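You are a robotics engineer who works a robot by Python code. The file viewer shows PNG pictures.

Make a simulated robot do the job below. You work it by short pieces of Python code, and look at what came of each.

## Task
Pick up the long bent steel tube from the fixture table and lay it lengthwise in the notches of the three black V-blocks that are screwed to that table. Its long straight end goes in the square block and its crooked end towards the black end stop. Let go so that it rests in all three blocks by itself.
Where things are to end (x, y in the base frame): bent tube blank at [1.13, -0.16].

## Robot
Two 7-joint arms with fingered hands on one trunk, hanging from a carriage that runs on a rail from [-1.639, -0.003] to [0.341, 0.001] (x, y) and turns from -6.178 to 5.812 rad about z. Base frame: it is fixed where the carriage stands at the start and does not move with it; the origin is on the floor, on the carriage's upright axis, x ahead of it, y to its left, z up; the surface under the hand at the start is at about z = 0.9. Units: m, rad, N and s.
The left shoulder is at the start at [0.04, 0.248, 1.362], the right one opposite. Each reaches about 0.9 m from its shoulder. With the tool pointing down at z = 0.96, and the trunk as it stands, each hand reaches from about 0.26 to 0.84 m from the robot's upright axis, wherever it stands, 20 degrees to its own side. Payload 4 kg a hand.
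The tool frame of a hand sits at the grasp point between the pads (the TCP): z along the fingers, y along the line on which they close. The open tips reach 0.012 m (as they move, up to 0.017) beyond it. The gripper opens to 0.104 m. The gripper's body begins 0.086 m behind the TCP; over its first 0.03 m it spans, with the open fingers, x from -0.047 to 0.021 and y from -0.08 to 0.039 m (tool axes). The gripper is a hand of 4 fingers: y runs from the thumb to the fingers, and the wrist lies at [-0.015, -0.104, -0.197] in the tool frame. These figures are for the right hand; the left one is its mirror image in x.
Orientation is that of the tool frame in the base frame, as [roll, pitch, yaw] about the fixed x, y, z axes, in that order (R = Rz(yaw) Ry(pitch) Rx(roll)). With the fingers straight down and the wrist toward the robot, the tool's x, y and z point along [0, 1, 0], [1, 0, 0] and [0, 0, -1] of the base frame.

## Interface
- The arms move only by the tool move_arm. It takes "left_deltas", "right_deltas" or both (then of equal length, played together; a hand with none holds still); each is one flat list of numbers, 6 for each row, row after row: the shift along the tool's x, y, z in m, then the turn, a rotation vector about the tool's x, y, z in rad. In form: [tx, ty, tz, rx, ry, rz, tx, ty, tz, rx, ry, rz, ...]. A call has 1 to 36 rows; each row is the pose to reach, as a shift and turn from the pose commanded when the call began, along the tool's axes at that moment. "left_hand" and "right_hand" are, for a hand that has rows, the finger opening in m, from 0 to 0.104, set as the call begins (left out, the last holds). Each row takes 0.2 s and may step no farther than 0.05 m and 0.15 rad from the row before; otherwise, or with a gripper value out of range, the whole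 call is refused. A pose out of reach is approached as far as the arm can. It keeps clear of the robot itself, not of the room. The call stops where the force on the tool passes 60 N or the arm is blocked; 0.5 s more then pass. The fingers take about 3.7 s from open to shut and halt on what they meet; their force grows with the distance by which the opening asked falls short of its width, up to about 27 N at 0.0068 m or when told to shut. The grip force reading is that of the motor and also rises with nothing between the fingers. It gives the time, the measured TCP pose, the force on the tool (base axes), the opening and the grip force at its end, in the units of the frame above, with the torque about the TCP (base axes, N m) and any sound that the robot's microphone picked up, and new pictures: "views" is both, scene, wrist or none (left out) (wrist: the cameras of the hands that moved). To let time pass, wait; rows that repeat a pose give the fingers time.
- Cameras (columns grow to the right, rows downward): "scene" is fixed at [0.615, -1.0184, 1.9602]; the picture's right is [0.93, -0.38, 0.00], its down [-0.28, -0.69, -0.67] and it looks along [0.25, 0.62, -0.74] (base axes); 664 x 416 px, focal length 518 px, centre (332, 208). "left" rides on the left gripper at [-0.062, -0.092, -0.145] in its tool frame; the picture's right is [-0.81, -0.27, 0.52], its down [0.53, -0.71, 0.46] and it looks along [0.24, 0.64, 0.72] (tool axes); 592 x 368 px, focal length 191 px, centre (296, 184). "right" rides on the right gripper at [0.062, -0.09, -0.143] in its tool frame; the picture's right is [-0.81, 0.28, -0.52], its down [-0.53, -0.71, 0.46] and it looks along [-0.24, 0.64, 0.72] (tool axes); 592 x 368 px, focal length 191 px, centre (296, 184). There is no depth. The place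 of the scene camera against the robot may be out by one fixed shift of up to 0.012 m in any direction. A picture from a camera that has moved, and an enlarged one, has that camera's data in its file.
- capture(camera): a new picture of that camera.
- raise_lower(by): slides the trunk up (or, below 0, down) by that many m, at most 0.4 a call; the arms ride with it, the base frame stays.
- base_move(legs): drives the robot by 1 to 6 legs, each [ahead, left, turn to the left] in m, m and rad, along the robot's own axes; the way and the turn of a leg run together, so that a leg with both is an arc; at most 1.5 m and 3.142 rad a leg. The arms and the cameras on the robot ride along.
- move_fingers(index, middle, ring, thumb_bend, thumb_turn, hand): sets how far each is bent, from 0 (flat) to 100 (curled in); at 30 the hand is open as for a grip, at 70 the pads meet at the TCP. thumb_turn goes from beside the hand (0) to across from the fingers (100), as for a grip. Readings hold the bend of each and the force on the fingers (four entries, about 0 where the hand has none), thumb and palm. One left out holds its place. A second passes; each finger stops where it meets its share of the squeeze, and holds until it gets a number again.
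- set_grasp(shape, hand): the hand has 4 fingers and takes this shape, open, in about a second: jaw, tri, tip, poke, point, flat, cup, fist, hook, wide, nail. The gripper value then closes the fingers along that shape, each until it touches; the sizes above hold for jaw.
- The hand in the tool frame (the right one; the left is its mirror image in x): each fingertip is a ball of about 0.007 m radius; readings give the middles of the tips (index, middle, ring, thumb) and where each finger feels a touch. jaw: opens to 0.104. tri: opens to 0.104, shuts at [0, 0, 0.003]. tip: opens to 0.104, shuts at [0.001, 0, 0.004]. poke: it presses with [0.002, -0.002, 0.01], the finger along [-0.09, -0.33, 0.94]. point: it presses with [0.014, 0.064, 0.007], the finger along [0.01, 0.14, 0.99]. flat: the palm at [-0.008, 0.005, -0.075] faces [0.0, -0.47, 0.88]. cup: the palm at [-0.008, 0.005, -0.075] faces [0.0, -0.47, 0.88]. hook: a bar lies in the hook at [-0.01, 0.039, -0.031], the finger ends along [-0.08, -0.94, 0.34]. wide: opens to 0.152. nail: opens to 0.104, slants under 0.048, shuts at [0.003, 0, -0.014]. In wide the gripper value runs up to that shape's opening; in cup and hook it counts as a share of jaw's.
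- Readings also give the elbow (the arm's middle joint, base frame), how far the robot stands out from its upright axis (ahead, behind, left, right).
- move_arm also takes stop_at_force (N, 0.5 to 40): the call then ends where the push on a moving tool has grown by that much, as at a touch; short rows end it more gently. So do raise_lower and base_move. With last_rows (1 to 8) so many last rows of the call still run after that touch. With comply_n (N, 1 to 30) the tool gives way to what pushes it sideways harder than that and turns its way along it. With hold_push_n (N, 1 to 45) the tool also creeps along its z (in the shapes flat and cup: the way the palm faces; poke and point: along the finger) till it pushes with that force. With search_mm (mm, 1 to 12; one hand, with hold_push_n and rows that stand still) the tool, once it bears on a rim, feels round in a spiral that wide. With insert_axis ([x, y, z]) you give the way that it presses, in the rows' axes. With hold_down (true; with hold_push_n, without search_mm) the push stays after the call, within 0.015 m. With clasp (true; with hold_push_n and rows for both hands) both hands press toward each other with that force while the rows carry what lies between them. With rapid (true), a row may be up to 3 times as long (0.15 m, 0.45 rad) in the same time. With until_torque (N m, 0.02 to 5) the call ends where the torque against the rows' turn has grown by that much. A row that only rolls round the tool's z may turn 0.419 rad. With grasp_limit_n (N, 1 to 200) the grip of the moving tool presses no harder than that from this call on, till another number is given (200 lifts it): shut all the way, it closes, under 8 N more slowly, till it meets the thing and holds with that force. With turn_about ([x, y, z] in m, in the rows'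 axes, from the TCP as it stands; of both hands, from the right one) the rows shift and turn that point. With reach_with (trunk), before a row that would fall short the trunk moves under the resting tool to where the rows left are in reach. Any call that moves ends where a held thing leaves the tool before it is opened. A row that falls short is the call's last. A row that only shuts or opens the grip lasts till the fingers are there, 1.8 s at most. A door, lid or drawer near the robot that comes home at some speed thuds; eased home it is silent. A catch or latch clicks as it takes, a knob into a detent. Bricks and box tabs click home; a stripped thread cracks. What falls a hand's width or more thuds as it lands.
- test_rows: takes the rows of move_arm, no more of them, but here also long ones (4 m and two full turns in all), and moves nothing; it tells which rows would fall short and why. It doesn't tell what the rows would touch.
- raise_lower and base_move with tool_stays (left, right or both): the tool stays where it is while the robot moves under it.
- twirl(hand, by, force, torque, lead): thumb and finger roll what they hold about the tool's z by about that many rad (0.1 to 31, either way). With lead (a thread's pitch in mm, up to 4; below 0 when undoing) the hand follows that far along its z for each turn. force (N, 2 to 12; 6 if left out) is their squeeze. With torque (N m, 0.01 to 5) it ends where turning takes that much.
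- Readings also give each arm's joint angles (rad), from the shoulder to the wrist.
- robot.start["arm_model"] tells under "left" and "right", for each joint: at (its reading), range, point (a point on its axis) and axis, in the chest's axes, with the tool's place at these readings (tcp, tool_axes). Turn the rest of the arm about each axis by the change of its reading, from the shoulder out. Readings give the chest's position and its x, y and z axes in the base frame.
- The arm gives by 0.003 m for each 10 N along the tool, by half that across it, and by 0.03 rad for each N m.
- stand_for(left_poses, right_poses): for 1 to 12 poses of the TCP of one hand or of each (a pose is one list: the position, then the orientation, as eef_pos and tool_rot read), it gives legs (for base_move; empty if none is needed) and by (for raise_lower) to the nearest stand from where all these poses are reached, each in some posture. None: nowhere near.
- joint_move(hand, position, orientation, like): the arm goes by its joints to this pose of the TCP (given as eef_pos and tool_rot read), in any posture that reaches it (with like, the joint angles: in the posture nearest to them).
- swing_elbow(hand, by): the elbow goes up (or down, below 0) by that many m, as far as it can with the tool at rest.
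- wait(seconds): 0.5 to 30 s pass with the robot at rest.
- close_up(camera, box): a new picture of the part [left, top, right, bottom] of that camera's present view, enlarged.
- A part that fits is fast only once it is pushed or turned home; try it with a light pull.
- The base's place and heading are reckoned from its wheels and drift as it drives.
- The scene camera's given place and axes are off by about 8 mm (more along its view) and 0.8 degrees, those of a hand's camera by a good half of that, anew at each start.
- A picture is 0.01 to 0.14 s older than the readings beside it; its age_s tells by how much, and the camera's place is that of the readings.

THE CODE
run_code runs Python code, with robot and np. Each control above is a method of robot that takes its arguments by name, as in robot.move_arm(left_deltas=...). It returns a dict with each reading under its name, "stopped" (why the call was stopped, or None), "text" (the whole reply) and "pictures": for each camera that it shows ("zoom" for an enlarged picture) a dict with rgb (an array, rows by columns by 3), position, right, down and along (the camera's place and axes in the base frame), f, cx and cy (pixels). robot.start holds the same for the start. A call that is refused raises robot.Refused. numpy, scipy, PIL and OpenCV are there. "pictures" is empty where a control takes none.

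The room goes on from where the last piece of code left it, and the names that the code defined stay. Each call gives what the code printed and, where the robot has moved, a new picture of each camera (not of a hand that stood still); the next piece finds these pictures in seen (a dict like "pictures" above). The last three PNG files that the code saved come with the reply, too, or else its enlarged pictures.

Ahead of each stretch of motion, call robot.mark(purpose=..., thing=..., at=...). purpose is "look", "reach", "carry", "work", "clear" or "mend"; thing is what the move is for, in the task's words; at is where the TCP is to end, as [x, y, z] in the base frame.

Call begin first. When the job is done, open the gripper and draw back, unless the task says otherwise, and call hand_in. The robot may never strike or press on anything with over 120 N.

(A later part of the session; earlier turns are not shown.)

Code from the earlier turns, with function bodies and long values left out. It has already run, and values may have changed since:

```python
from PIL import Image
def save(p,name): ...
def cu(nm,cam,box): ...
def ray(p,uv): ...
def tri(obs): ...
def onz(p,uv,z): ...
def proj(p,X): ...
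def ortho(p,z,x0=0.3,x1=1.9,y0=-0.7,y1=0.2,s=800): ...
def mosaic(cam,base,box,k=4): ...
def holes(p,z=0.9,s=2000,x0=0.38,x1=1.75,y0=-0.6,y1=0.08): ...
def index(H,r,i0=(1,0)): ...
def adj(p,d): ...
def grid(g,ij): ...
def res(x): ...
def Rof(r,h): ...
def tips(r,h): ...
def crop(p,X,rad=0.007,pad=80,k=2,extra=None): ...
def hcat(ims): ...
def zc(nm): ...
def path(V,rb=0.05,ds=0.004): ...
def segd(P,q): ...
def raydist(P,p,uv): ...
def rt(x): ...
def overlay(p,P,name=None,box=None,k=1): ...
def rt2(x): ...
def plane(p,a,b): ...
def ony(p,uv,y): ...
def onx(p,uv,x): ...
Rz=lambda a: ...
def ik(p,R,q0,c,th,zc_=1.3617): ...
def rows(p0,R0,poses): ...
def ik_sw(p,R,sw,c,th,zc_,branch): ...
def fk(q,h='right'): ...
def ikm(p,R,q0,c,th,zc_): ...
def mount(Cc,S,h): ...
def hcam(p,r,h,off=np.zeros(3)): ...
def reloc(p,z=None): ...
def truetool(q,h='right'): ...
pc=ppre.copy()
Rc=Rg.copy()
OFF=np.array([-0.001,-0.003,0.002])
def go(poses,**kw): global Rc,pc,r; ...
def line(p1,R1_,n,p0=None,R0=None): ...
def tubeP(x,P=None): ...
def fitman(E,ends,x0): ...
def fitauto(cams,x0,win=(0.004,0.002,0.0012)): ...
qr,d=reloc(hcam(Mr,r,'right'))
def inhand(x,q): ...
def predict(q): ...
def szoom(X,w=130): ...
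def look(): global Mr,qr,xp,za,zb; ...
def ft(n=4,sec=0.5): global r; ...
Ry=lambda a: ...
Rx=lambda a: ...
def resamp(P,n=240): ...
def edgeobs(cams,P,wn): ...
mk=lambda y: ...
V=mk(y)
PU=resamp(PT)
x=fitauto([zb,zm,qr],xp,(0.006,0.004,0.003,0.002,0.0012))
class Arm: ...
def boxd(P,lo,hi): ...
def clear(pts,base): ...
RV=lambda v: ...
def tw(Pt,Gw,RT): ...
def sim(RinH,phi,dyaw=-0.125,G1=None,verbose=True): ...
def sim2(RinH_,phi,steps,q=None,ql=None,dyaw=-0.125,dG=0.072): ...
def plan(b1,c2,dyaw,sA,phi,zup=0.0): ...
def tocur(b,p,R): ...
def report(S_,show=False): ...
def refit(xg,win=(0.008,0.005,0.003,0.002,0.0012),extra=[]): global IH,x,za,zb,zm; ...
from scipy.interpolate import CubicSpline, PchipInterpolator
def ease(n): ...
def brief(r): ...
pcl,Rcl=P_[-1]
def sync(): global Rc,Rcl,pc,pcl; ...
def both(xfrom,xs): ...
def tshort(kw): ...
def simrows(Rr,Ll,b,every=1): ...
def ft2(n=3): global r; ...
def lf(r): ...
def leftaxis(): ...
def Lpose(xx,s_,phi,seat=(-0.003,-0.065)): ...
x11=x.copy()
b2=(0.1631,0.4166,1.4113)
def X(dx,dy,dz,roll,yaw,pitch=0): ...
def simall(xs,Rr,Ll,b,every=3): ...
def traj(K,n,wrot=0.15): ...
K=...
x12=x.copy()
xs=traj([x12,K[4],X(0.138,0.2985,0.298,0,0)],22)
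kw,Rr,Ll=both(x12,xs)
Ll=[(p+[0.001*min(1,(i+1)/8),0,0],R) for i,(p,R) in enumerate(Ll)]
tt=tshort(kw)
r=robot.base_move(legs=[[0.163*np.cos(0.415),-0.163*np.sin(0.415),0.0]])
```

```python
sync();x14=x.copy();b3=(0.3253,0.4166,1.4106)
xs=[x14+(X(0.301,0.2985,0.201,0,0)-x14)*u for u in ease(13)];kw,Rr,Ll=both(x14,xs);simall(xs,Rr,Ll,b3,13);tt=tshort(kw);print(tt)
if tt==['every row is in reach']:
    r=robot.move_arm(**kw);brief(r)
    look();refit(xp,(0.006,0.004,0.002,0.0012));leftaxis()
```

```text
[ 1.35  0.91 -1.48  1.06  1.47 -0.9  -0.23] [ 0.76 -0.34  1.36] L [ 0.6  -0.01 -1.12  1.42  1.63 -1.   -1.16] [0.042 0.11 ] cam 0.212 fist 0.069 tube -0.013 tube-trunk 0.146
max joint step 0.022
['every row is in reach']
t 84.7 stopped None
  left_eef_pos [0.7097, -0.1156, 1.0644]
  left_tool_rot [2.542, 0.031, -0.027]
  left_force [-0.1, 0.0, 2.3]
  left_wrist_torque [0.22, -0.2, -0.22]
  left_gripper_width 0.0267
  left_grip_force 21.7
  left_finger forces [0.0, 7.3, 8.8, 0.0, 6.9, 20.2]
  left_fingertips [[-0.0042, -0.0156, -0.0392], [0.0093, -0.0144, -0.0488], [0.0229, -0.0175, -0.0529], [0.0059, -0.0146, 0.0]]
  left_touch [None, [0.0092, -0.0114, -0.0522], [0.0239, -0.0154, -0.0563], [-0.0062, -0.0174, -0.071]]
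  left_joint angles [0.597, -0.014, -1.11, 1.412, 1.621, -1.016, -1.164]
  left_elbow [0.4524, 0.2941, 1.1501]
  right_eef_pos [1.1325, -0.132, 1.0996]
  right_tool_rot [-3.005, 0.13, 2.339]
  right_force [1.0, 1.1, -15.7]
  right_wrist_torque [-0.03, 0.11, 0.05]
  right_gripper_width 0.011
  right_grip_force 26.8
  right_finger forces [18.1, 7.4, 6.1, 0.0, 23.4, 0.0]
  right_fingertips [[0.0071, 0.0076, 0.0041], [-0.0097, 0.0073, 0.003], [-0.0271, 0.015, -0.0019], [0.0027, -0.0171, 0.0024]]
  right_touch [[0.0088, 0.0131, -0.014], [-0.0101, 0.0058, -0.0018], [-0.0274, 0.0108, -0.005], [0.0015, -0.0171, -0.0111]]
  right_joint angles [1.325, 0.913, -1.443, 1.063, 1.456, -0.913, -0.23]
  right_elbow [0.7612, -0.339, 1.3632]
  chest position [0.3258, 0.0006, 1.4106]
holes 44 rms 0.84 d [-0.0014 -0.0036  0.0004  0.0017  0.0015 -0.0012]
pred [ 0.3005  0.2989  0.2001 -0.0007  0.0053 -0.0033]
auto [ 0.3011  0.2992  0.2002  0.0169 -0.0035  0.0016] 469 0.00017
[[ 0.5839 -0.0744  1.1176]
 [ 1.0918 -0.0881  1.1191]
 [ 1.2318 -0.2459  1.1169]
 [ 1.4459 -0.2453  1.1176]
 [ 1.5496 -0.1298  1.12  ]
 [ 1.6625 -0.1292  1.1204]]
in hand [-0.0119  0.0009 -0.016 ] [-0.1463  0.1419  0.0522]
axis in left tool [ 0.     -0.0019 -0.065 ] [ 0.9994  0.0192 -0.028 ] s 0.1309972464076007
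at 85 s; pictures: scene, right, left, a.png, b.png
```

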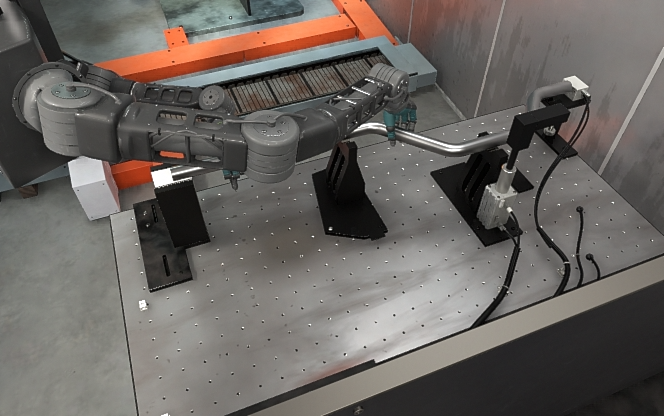

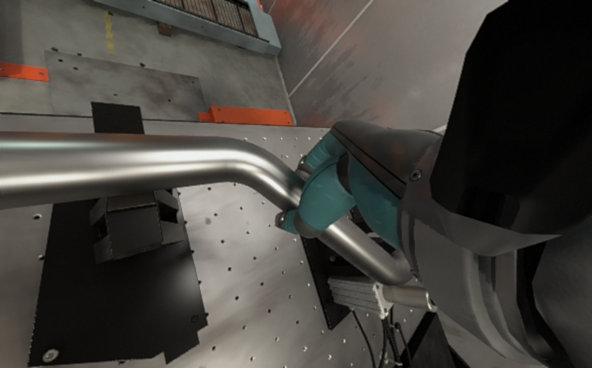

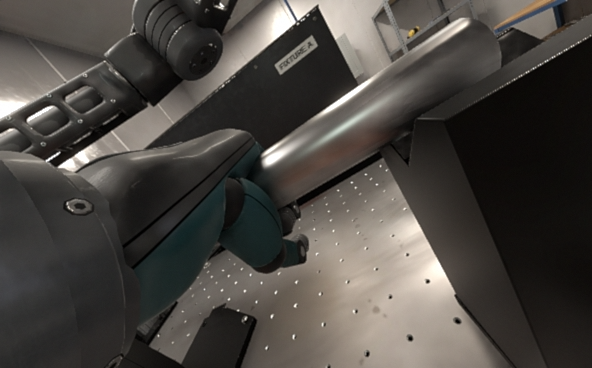

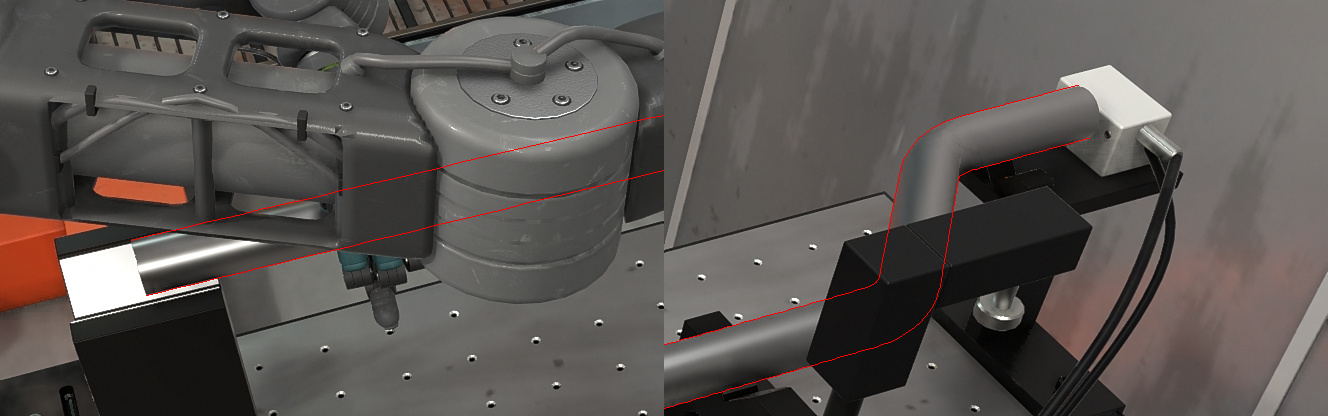

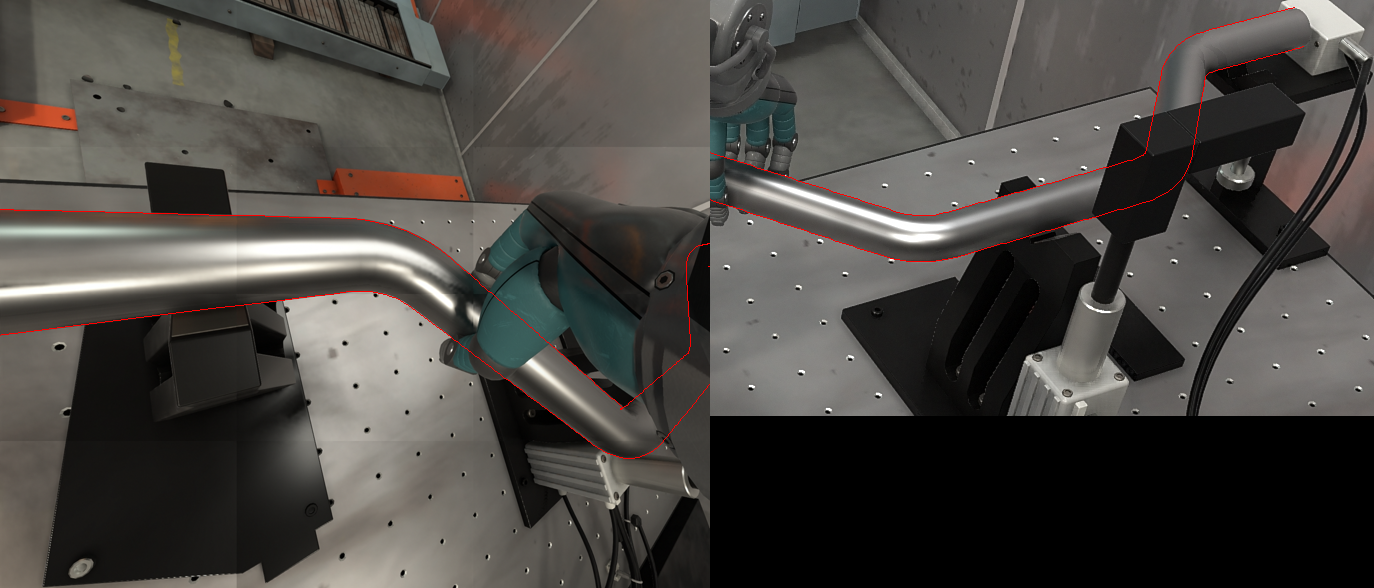

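```python
sync();U=ease(6)
kw=dict(right_deltas=rows(pc,Rc,[(pc+np.array([0.001,-0.0005,-0.0135])*u,Rc) for u in U]),left_deltas=rows(pcl,Rcl,[(pcl+np.array([0.001,0,-0.0105])*u,Rcl) for u in U]))
r=robot.move_arm(**kw,stop_at_force=15);brief(r)
look();refit(xp,(0.005,0.003,0.002,0.0012));leftaxis()
```

```text
t 86.5 stopped None
  left_eef_pos [0.7107, -0.1159, 1.0544]
  left_tool_rot [2.539, 0.031, -0.029]
  left_force [0.1, -0.8, 1.3]
  left_wrist_torque [0.12, -0.16, -0.24]
  left_gripper_width 0.0267
  left_grip_force 21.5
  left_finger forces [0.1, 7.1, 8.6, 0.0, 6.8, 20.3]
  left_fingertips [[-0.0042, -0.0156, -0.0392], [0.0093, -0.0144, -0.0488], [0.0229, -0.0175, -0.0529], [0.0059, -0.0146, 0.0]]
  left_touch [None, [0.0084, -0.0114, -0.0515], [0.0239, -0.0156, -0.0558], [-0.0059, -0.0179, -0.0716]]
  left_joint angles [0.585, -0.021, -1.108, 1.384, 1.627, -1.016, -1.197]
  left_elbow [0.4499, 0.2886, 1.1478]
  right_eef_pos [1.1325, -0.1337, 1.0892]
  right_tool_rot [-3.008, 0.129, 2.343]
  right_force [1.3, 1.1, -13.1]
  right_wrist_torque [0.01, 0.11, 0.24]
  right_gripper_width 0.0115
  right_grip_force 27.1
  right_finger forces [18.5, 5.4, 4.9, 0.0, 22.8, 0.0]
  right_fingertips [[0.0058, 0.0087, 0.0032], [-0.0088, 0.006, 0.0035], [-0.0272, 0.0144, -0.003], [0.0025, -0.0165, 0.0017]]
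  right_touch [[0.0069, 0.0137, -0.014], [-0.0104, 0.0061, -0.0023], [-0.0264, 0.0119, -0.0052], [0.0022, -0.0167, -0.0129]]
  right_joint angles [1.304, 0.904, -1.442, 1.047, 1.457, -0.892, -0.243]
  right_elbow [0.7582, -0.3387, 1.3539]
  chest position [0.3259, 0.0005, 1.411]
holes 40 rms 0.72 d [-0.     -0.0017  0.0005 -0.0002  0.0035 -0.0029]
pred [ 0.3023  0.2989  0.1897  0.0178 -0.0029  0.0042]
auto [ 0.3028  0.299   0.19    0.0028 -0.0007 -0.001 ] 456 0.00022
[[ 0.5857 -0.0732  1.108 ]
 [ 1.0936 -0.0883  1.1083]
 [ 1.2332 -0.2464  1.1079]
 [ 1.4473 -0.2464  1.108 ]
 [ 1.5513 -0.1311  1.1084]
 [ 1.6642 -0.1309  1.1085]]
in hand [-0.0123  0.0013 -0.0164] [-0.1342  0.1325  0.0573]
axis in left tool [ 0.     -0.0026 -0.0657] [ 0.9995  0.0184 -0.0257] s 0.13028904752263973
at 87 s; pictures: scene, right, left, a.png, b.png
```

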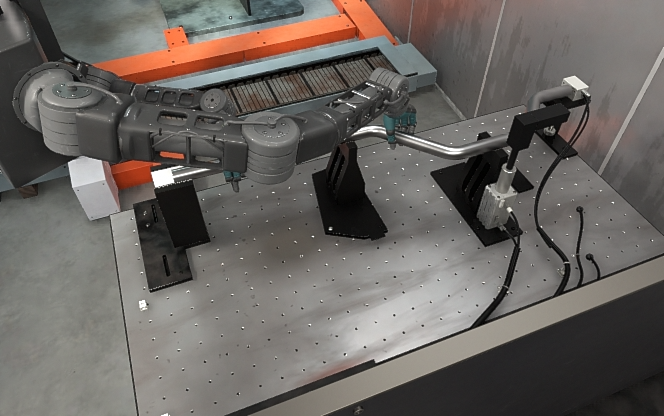

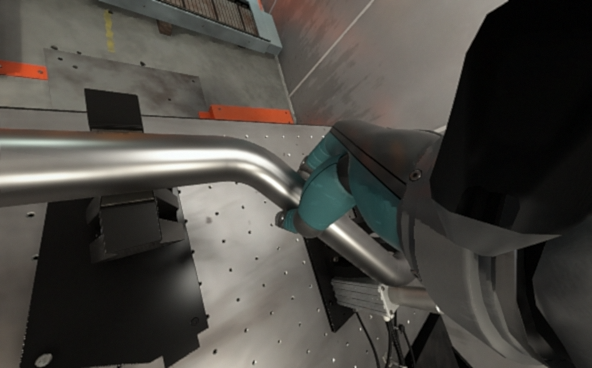

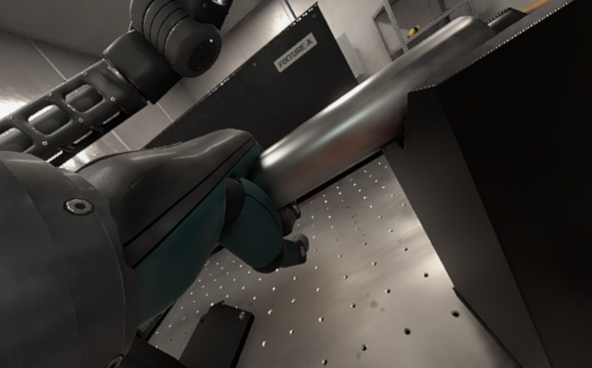

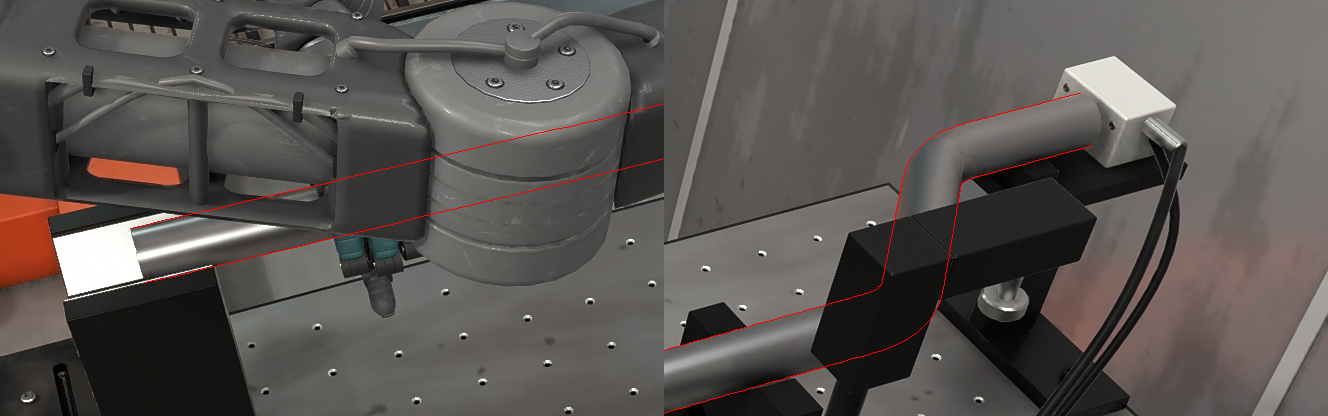

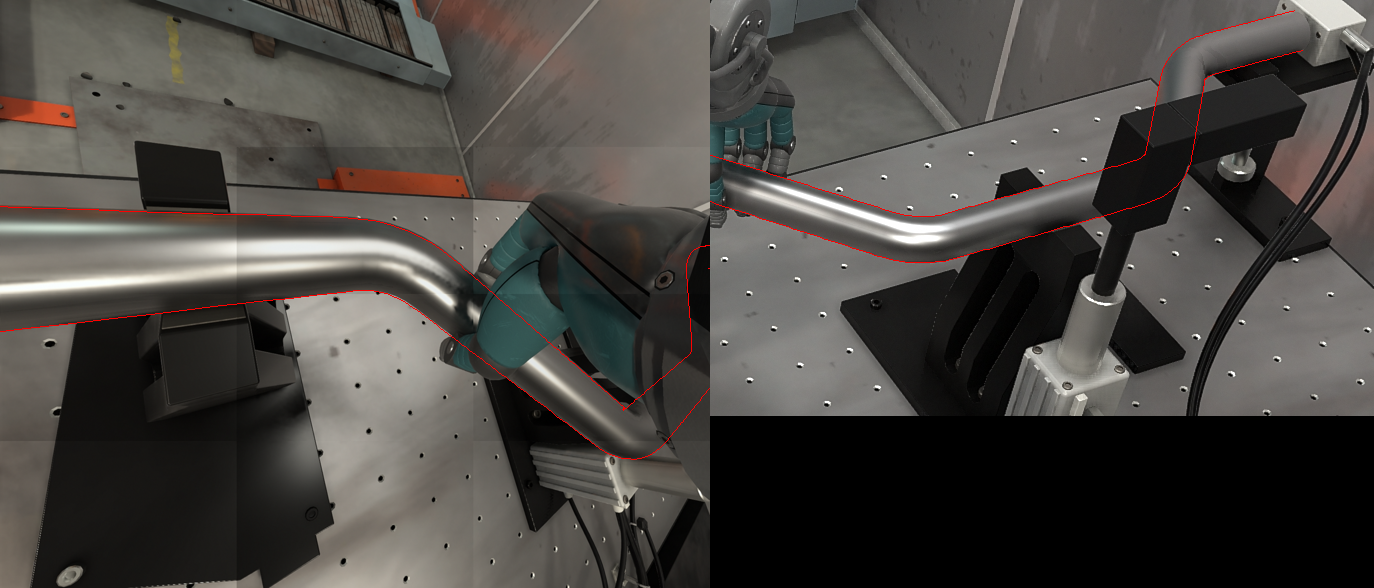

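```python
sync();x15=x.copy()
robot.mark(purpose='clear',thing='long bent steel tube',at=[1.03,-0.22,1.25])
kw=dict(right_deltas=rows(pc,Rc,[(pc+[0,0,-0.002],Rc)]*10),left_deltas=[0.0]*60)
r=robot.move_arm(**kw,right_hand=0.085,left_hand=0.09);brief(r)
look();refit(x15,(0.005,0.003,0.002,0.0012));leftaxis()
```

```text
t 89.2 stopped None
  left_eef_pos [0.7113, -0.1153, 1.0559]
  left_tool_rot [2.541, 0.028, -0.022]
  left_force [-0.4, -0.9, 4.1]
  left_mean force [-1.41, -0.4, 3.86]
  left_wrist_torque [0.19, -0.21, -0.02]
  left_gripper_width 0.0904
  left_grip_force 0.1
  left_finger forces [0.1, 0.0, 0.1, 0.1, 0.0, 4.2]
  left_fingertips [[-0.0068, 0.0521, 0.0041], [0.0111, 0.0518, 0.0039], [0.0276, 0.0531, -0.0002], [-0.0002, -0.0523, 0.0032]]
  left_joint angles [0.583, -0.017, -1.108, 1.393, 1.621, -1.007, -1.189]
  left_elbow [0.45, 0.2914, 1.1481]
  right_eef_pos [1.1336, -0.1327, 1.0872]
  right_tool_rot [-3.011, 0.138, 2.343]
  right_force [0.3, 0.8, 0.1]
  right_mean force [-0.21, 0.18, -0.27]
  right_wrist_torque [0.0, -0.01, 0.03]
  right_gripper_width 0.0851
  right_grip_force 0.0
  right_finger forces [0.0, 0.0, 0.0, 0.0, 0.0, 0.1]
  right_fingertips [[0.0058, 0.0497, 0.0043], [-0.011, 0.0483, 0.0044], [-0.0269, 0.0504, -0.0001], [-0.0003, -0.0508, 0.003]]
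  right_joint angles [1.321, 0.908, -1.484, 1.059, 1.466, -0.869, -0.227]
  right_elbow [0.7593, -0.3373, 1.3596]
  chest position [0.3271, 0.0019, 1.4119]
holes 39 rms 0.89 d [-0.0016 -0.0019 -0.0004  0.0014  0.0019 -0.0022]
pred [ 0.3024  0.3002  0.1875 -0.     -0.0107  0.    ]
auto [ 0.3025  0.2986  0.1903  0.0026 -0.0005 -0.0007] 470 0.00021
[[ 0.5854 -0.0737  1.1083]
 [ 1.0932 -0.0886  1.1085]
 [ 1.2329 -0.2467  1.1082]
 [ 1.447  -0.2467  1.1083]
 [ 1.551  -0.1313  1.1086]
 [ 1.6638 -0.131   1.1087]]
in hand [-0.0138 -0.0001 -0.0188] [-0.1284  0.1413  0.0571]
axis in left tool [ 0.     -0.0025 -0.0641] [ 0.9996  0.0221 -0.0193] s 0.13074883113151714
at 89 s; pictures: scene, right, left, a.png, b.png
```

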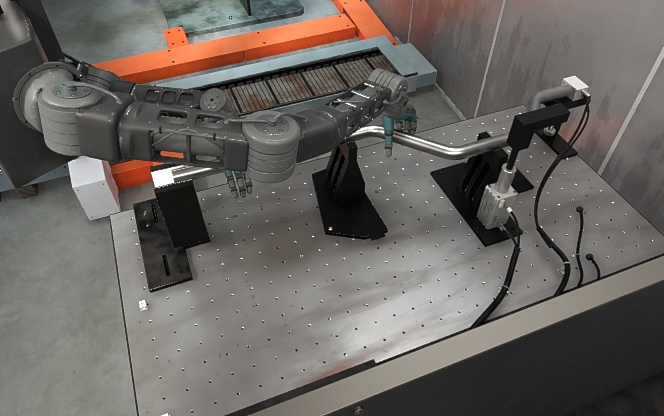

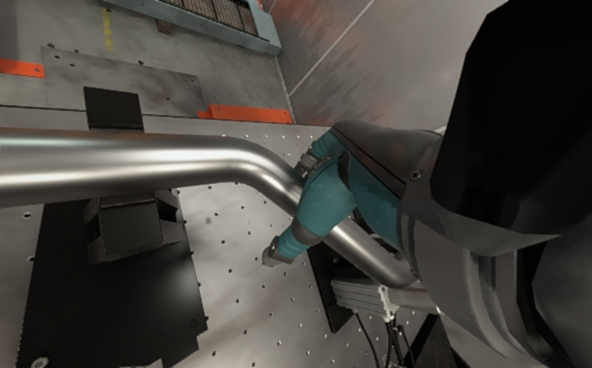

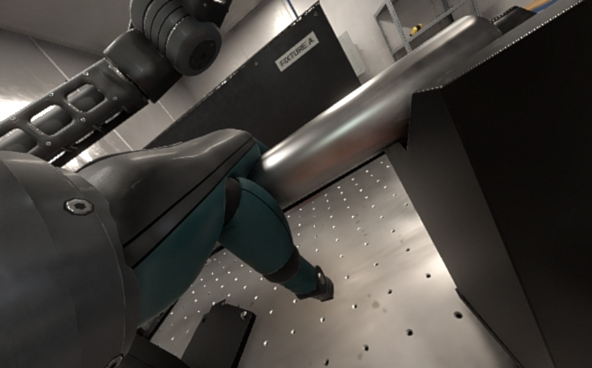

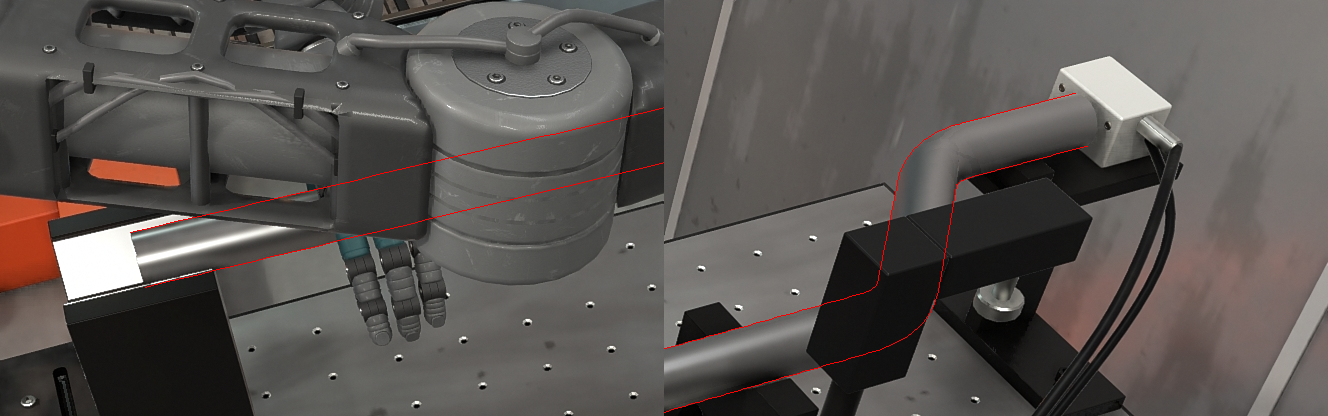

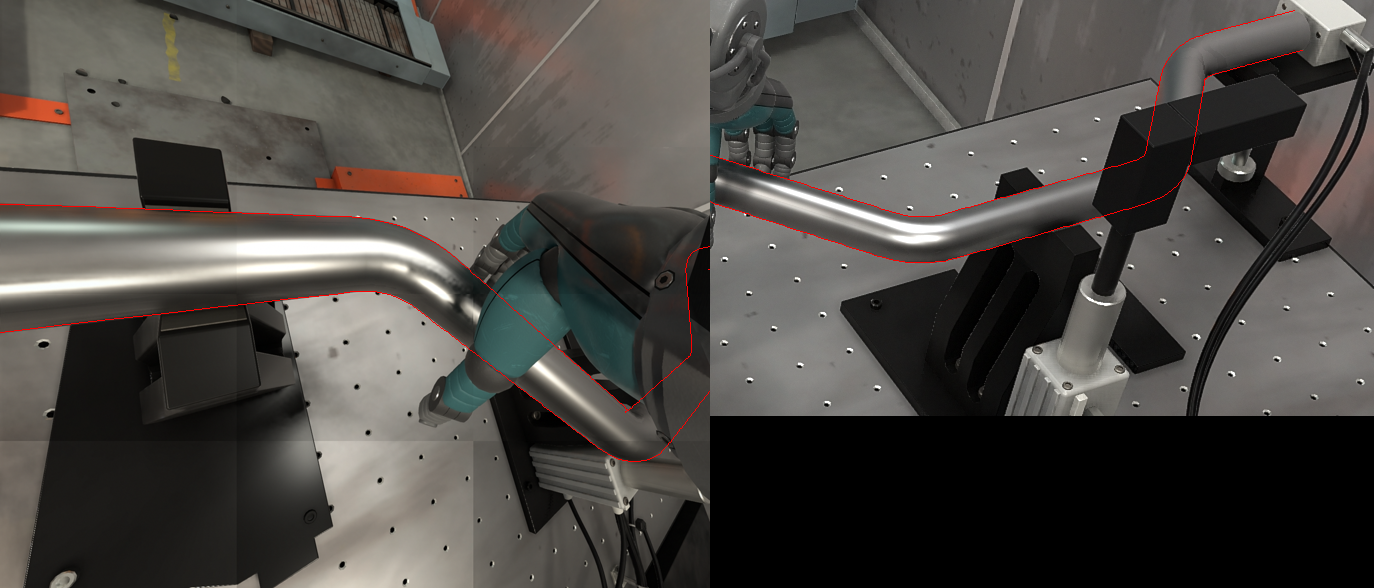

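```python
sync();U=ease(16);zl=Rcl[:,2]
fl=PchipInterpolator([0,0.45,1],[pcl,pcl-zl*0.11,pcl-zl*0.11+[0,0.08,0.11]])
fr=PchipInterpolator([0,0.3,1],[pc,pc+[0,0,0.06],pc+[-0.12,-0.09,0.19]])
Rr=[(fr(u),Rc) for u in U];Ll=[(fl(u),Rcl) for u in U]
kw=dict(right_deltas=rows(pc,Rc,Rr),left_deltas=rows(pcl,Rcl,Ll));tt=tshort(kw);print(tt)
if tt==['every row is in reach']:
    r=robot.move_arm(**kw,right_hand=0.104,left_hand=0.104);brief(r)
    zs=[szoom(np.array(p),110) for p in([0.6,-0.075,1.1],[1.02,-0.087,1.1],[1.345,-0.247,1.1],[1.62,-0.13,1.1])]
    Mr=mosaic('right',robot.capture(camera='right')['pictures']['right'],[0,0,444,368],k=2);qr,d=reloc(hcam(Mr,r,'right',OFF))
    x=fitauto(zs+[qr],x15,(0.003,0.002,0.0012));W=tubeP(x,PU);print(tubeP(x,V),'middle',(W.min(0)+W.max(0))/2)
    Image.fromarray(np.vstack([np.hstack([zs[0]['rgb'],zs[1]['rgb']]),np.hstack([zs[2]['rgb'],zs[3]['rgb']])]).astype(np.uint8)).save('a.png');overlay(qr,tubeP(x),'b.png')
```

```text
['every row is in reach']
t 93.5 stopped None
  left_eef_pos [0.7166, 0.0279, 1.2553]
  left_tool_rot [2.536, 0.034, -0.02]
  left_force [0.0, 0.7, 0.4]
  left_wrist_torque [-0.01, -0.02, -0.02]
  left_gripper_width 0.0962
  left_grip_force 0.1
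  left_finger forces [0.1, 0.0, 0.1, 0.0, 0.0, 0.0]
  left_fingertips [[-0.0068, 0.0578, 0.0033], [0.011, 0.0595, 0.0048], [0.0276, 0.0612, 0.0007], [0.0001, -0.0596, 0.0014]]
  left_joint angles [0.817, 0.236, -0.843, 1.758, 1.815, -1.251, -0.834]
  left_elbow [0.4687, 0.3909, 1.2058]
  right_eef_pos [1.0148, -0.2237, 1.276]
  right_tool_rot [-3.011, 0.138, 2.343]
  right_force [-0.2, 0.5, 0.1]
  right_wrist_torque [0.02, -0.03, -0.02]
  right_gripper_width 0.0984
  right_grip_force 0.2
  right_finger forces [0.0, 0.1, 0.1, 0.0, 0.0, 0.0]
  right_fingertips [[0.0059, 0.0556, 0.0036], [-0.0107, 0.0591, 0.0038], [-0.0264, 0.0597, 0.0002], [0.0, -0.0596, 0.003]]
  right_joint angles [1.548, 1.417, -1.349, 1.7, 1.503, -1.244, -0.098]
  right_elbow [0.6662, -0.464, 1.4179]
  chest position [0.327, 0.002, 1.4118]
holes 86 rms 0.41 d [-0.001  -0.0004 -0.0011  0.0007  0.0025 -0.0023]
auto [0.3026 0.2985 0.1903 0.0022 0.0003 0.0002] 394 0.00016
[[ 0.5854 -0.0744  1.1088]
 [ 1.0932 -0.0888  1.1086]
 [ 1.2331 -0.2468  1.1082]
 [ 1.4471 -0.2465  1.1081]
 [ 1.5511 -0.1311  1.1083]
 [ 1.6639 -0.1307  1.1083]] middle [ 1.1247 -0.1606  1.1084]
at 97 s; pictures: scene, right, left, a.png, b.png
```

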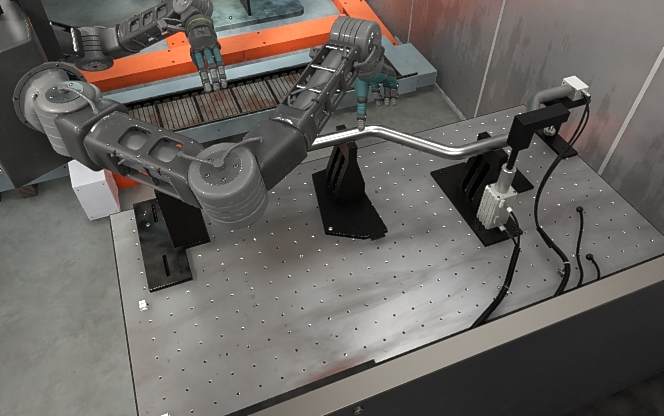

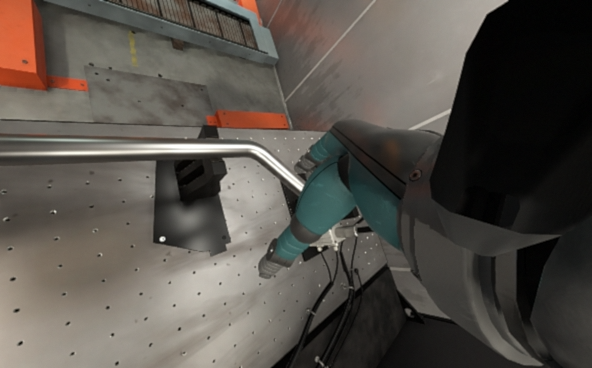

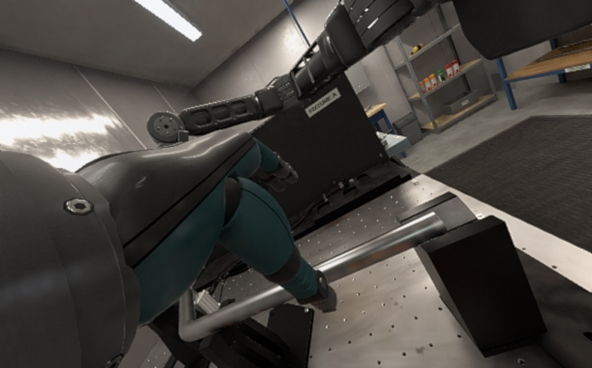

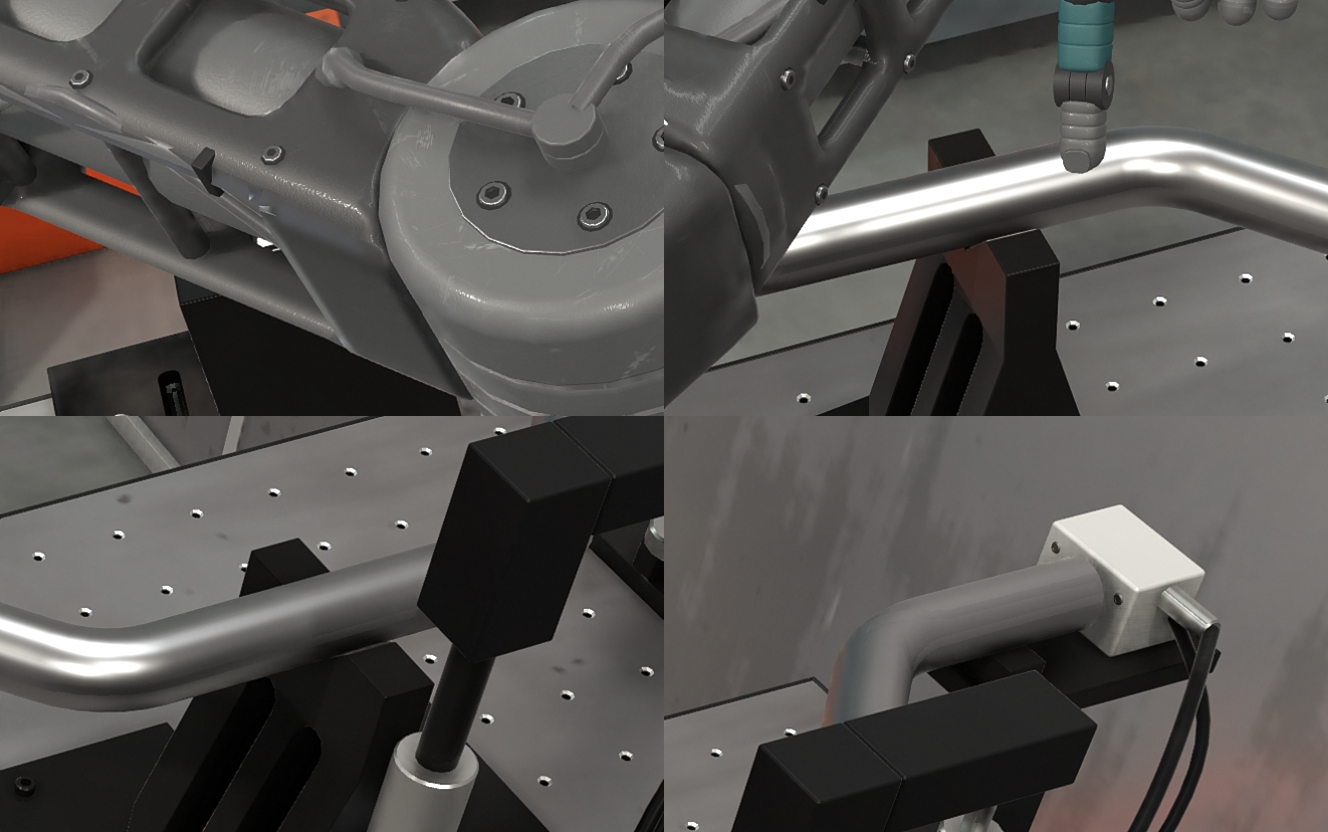

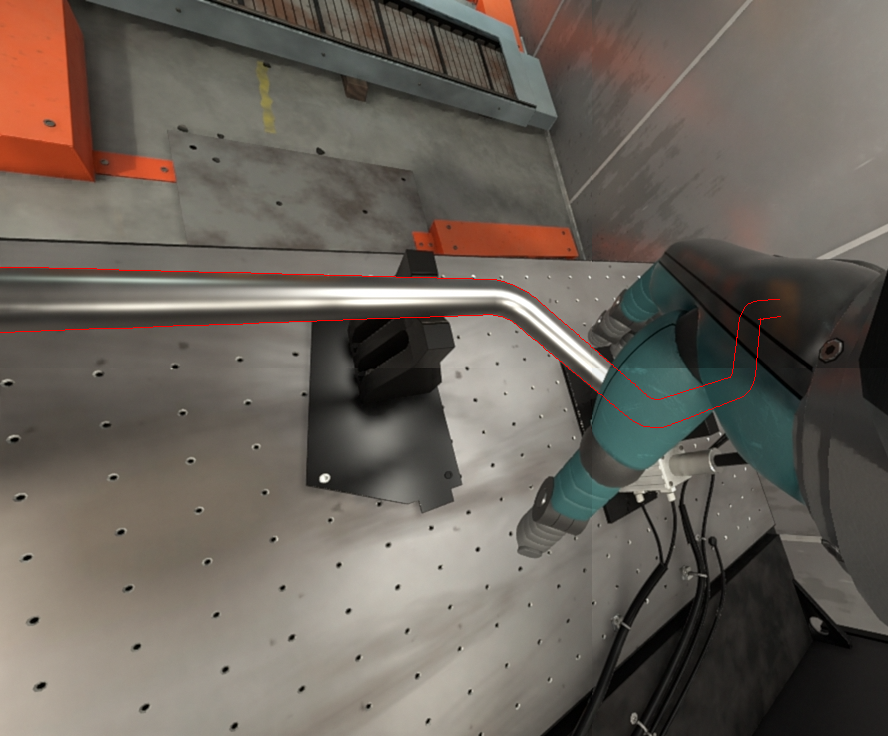

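Request:
hand_in()

```text
Handed in.
```

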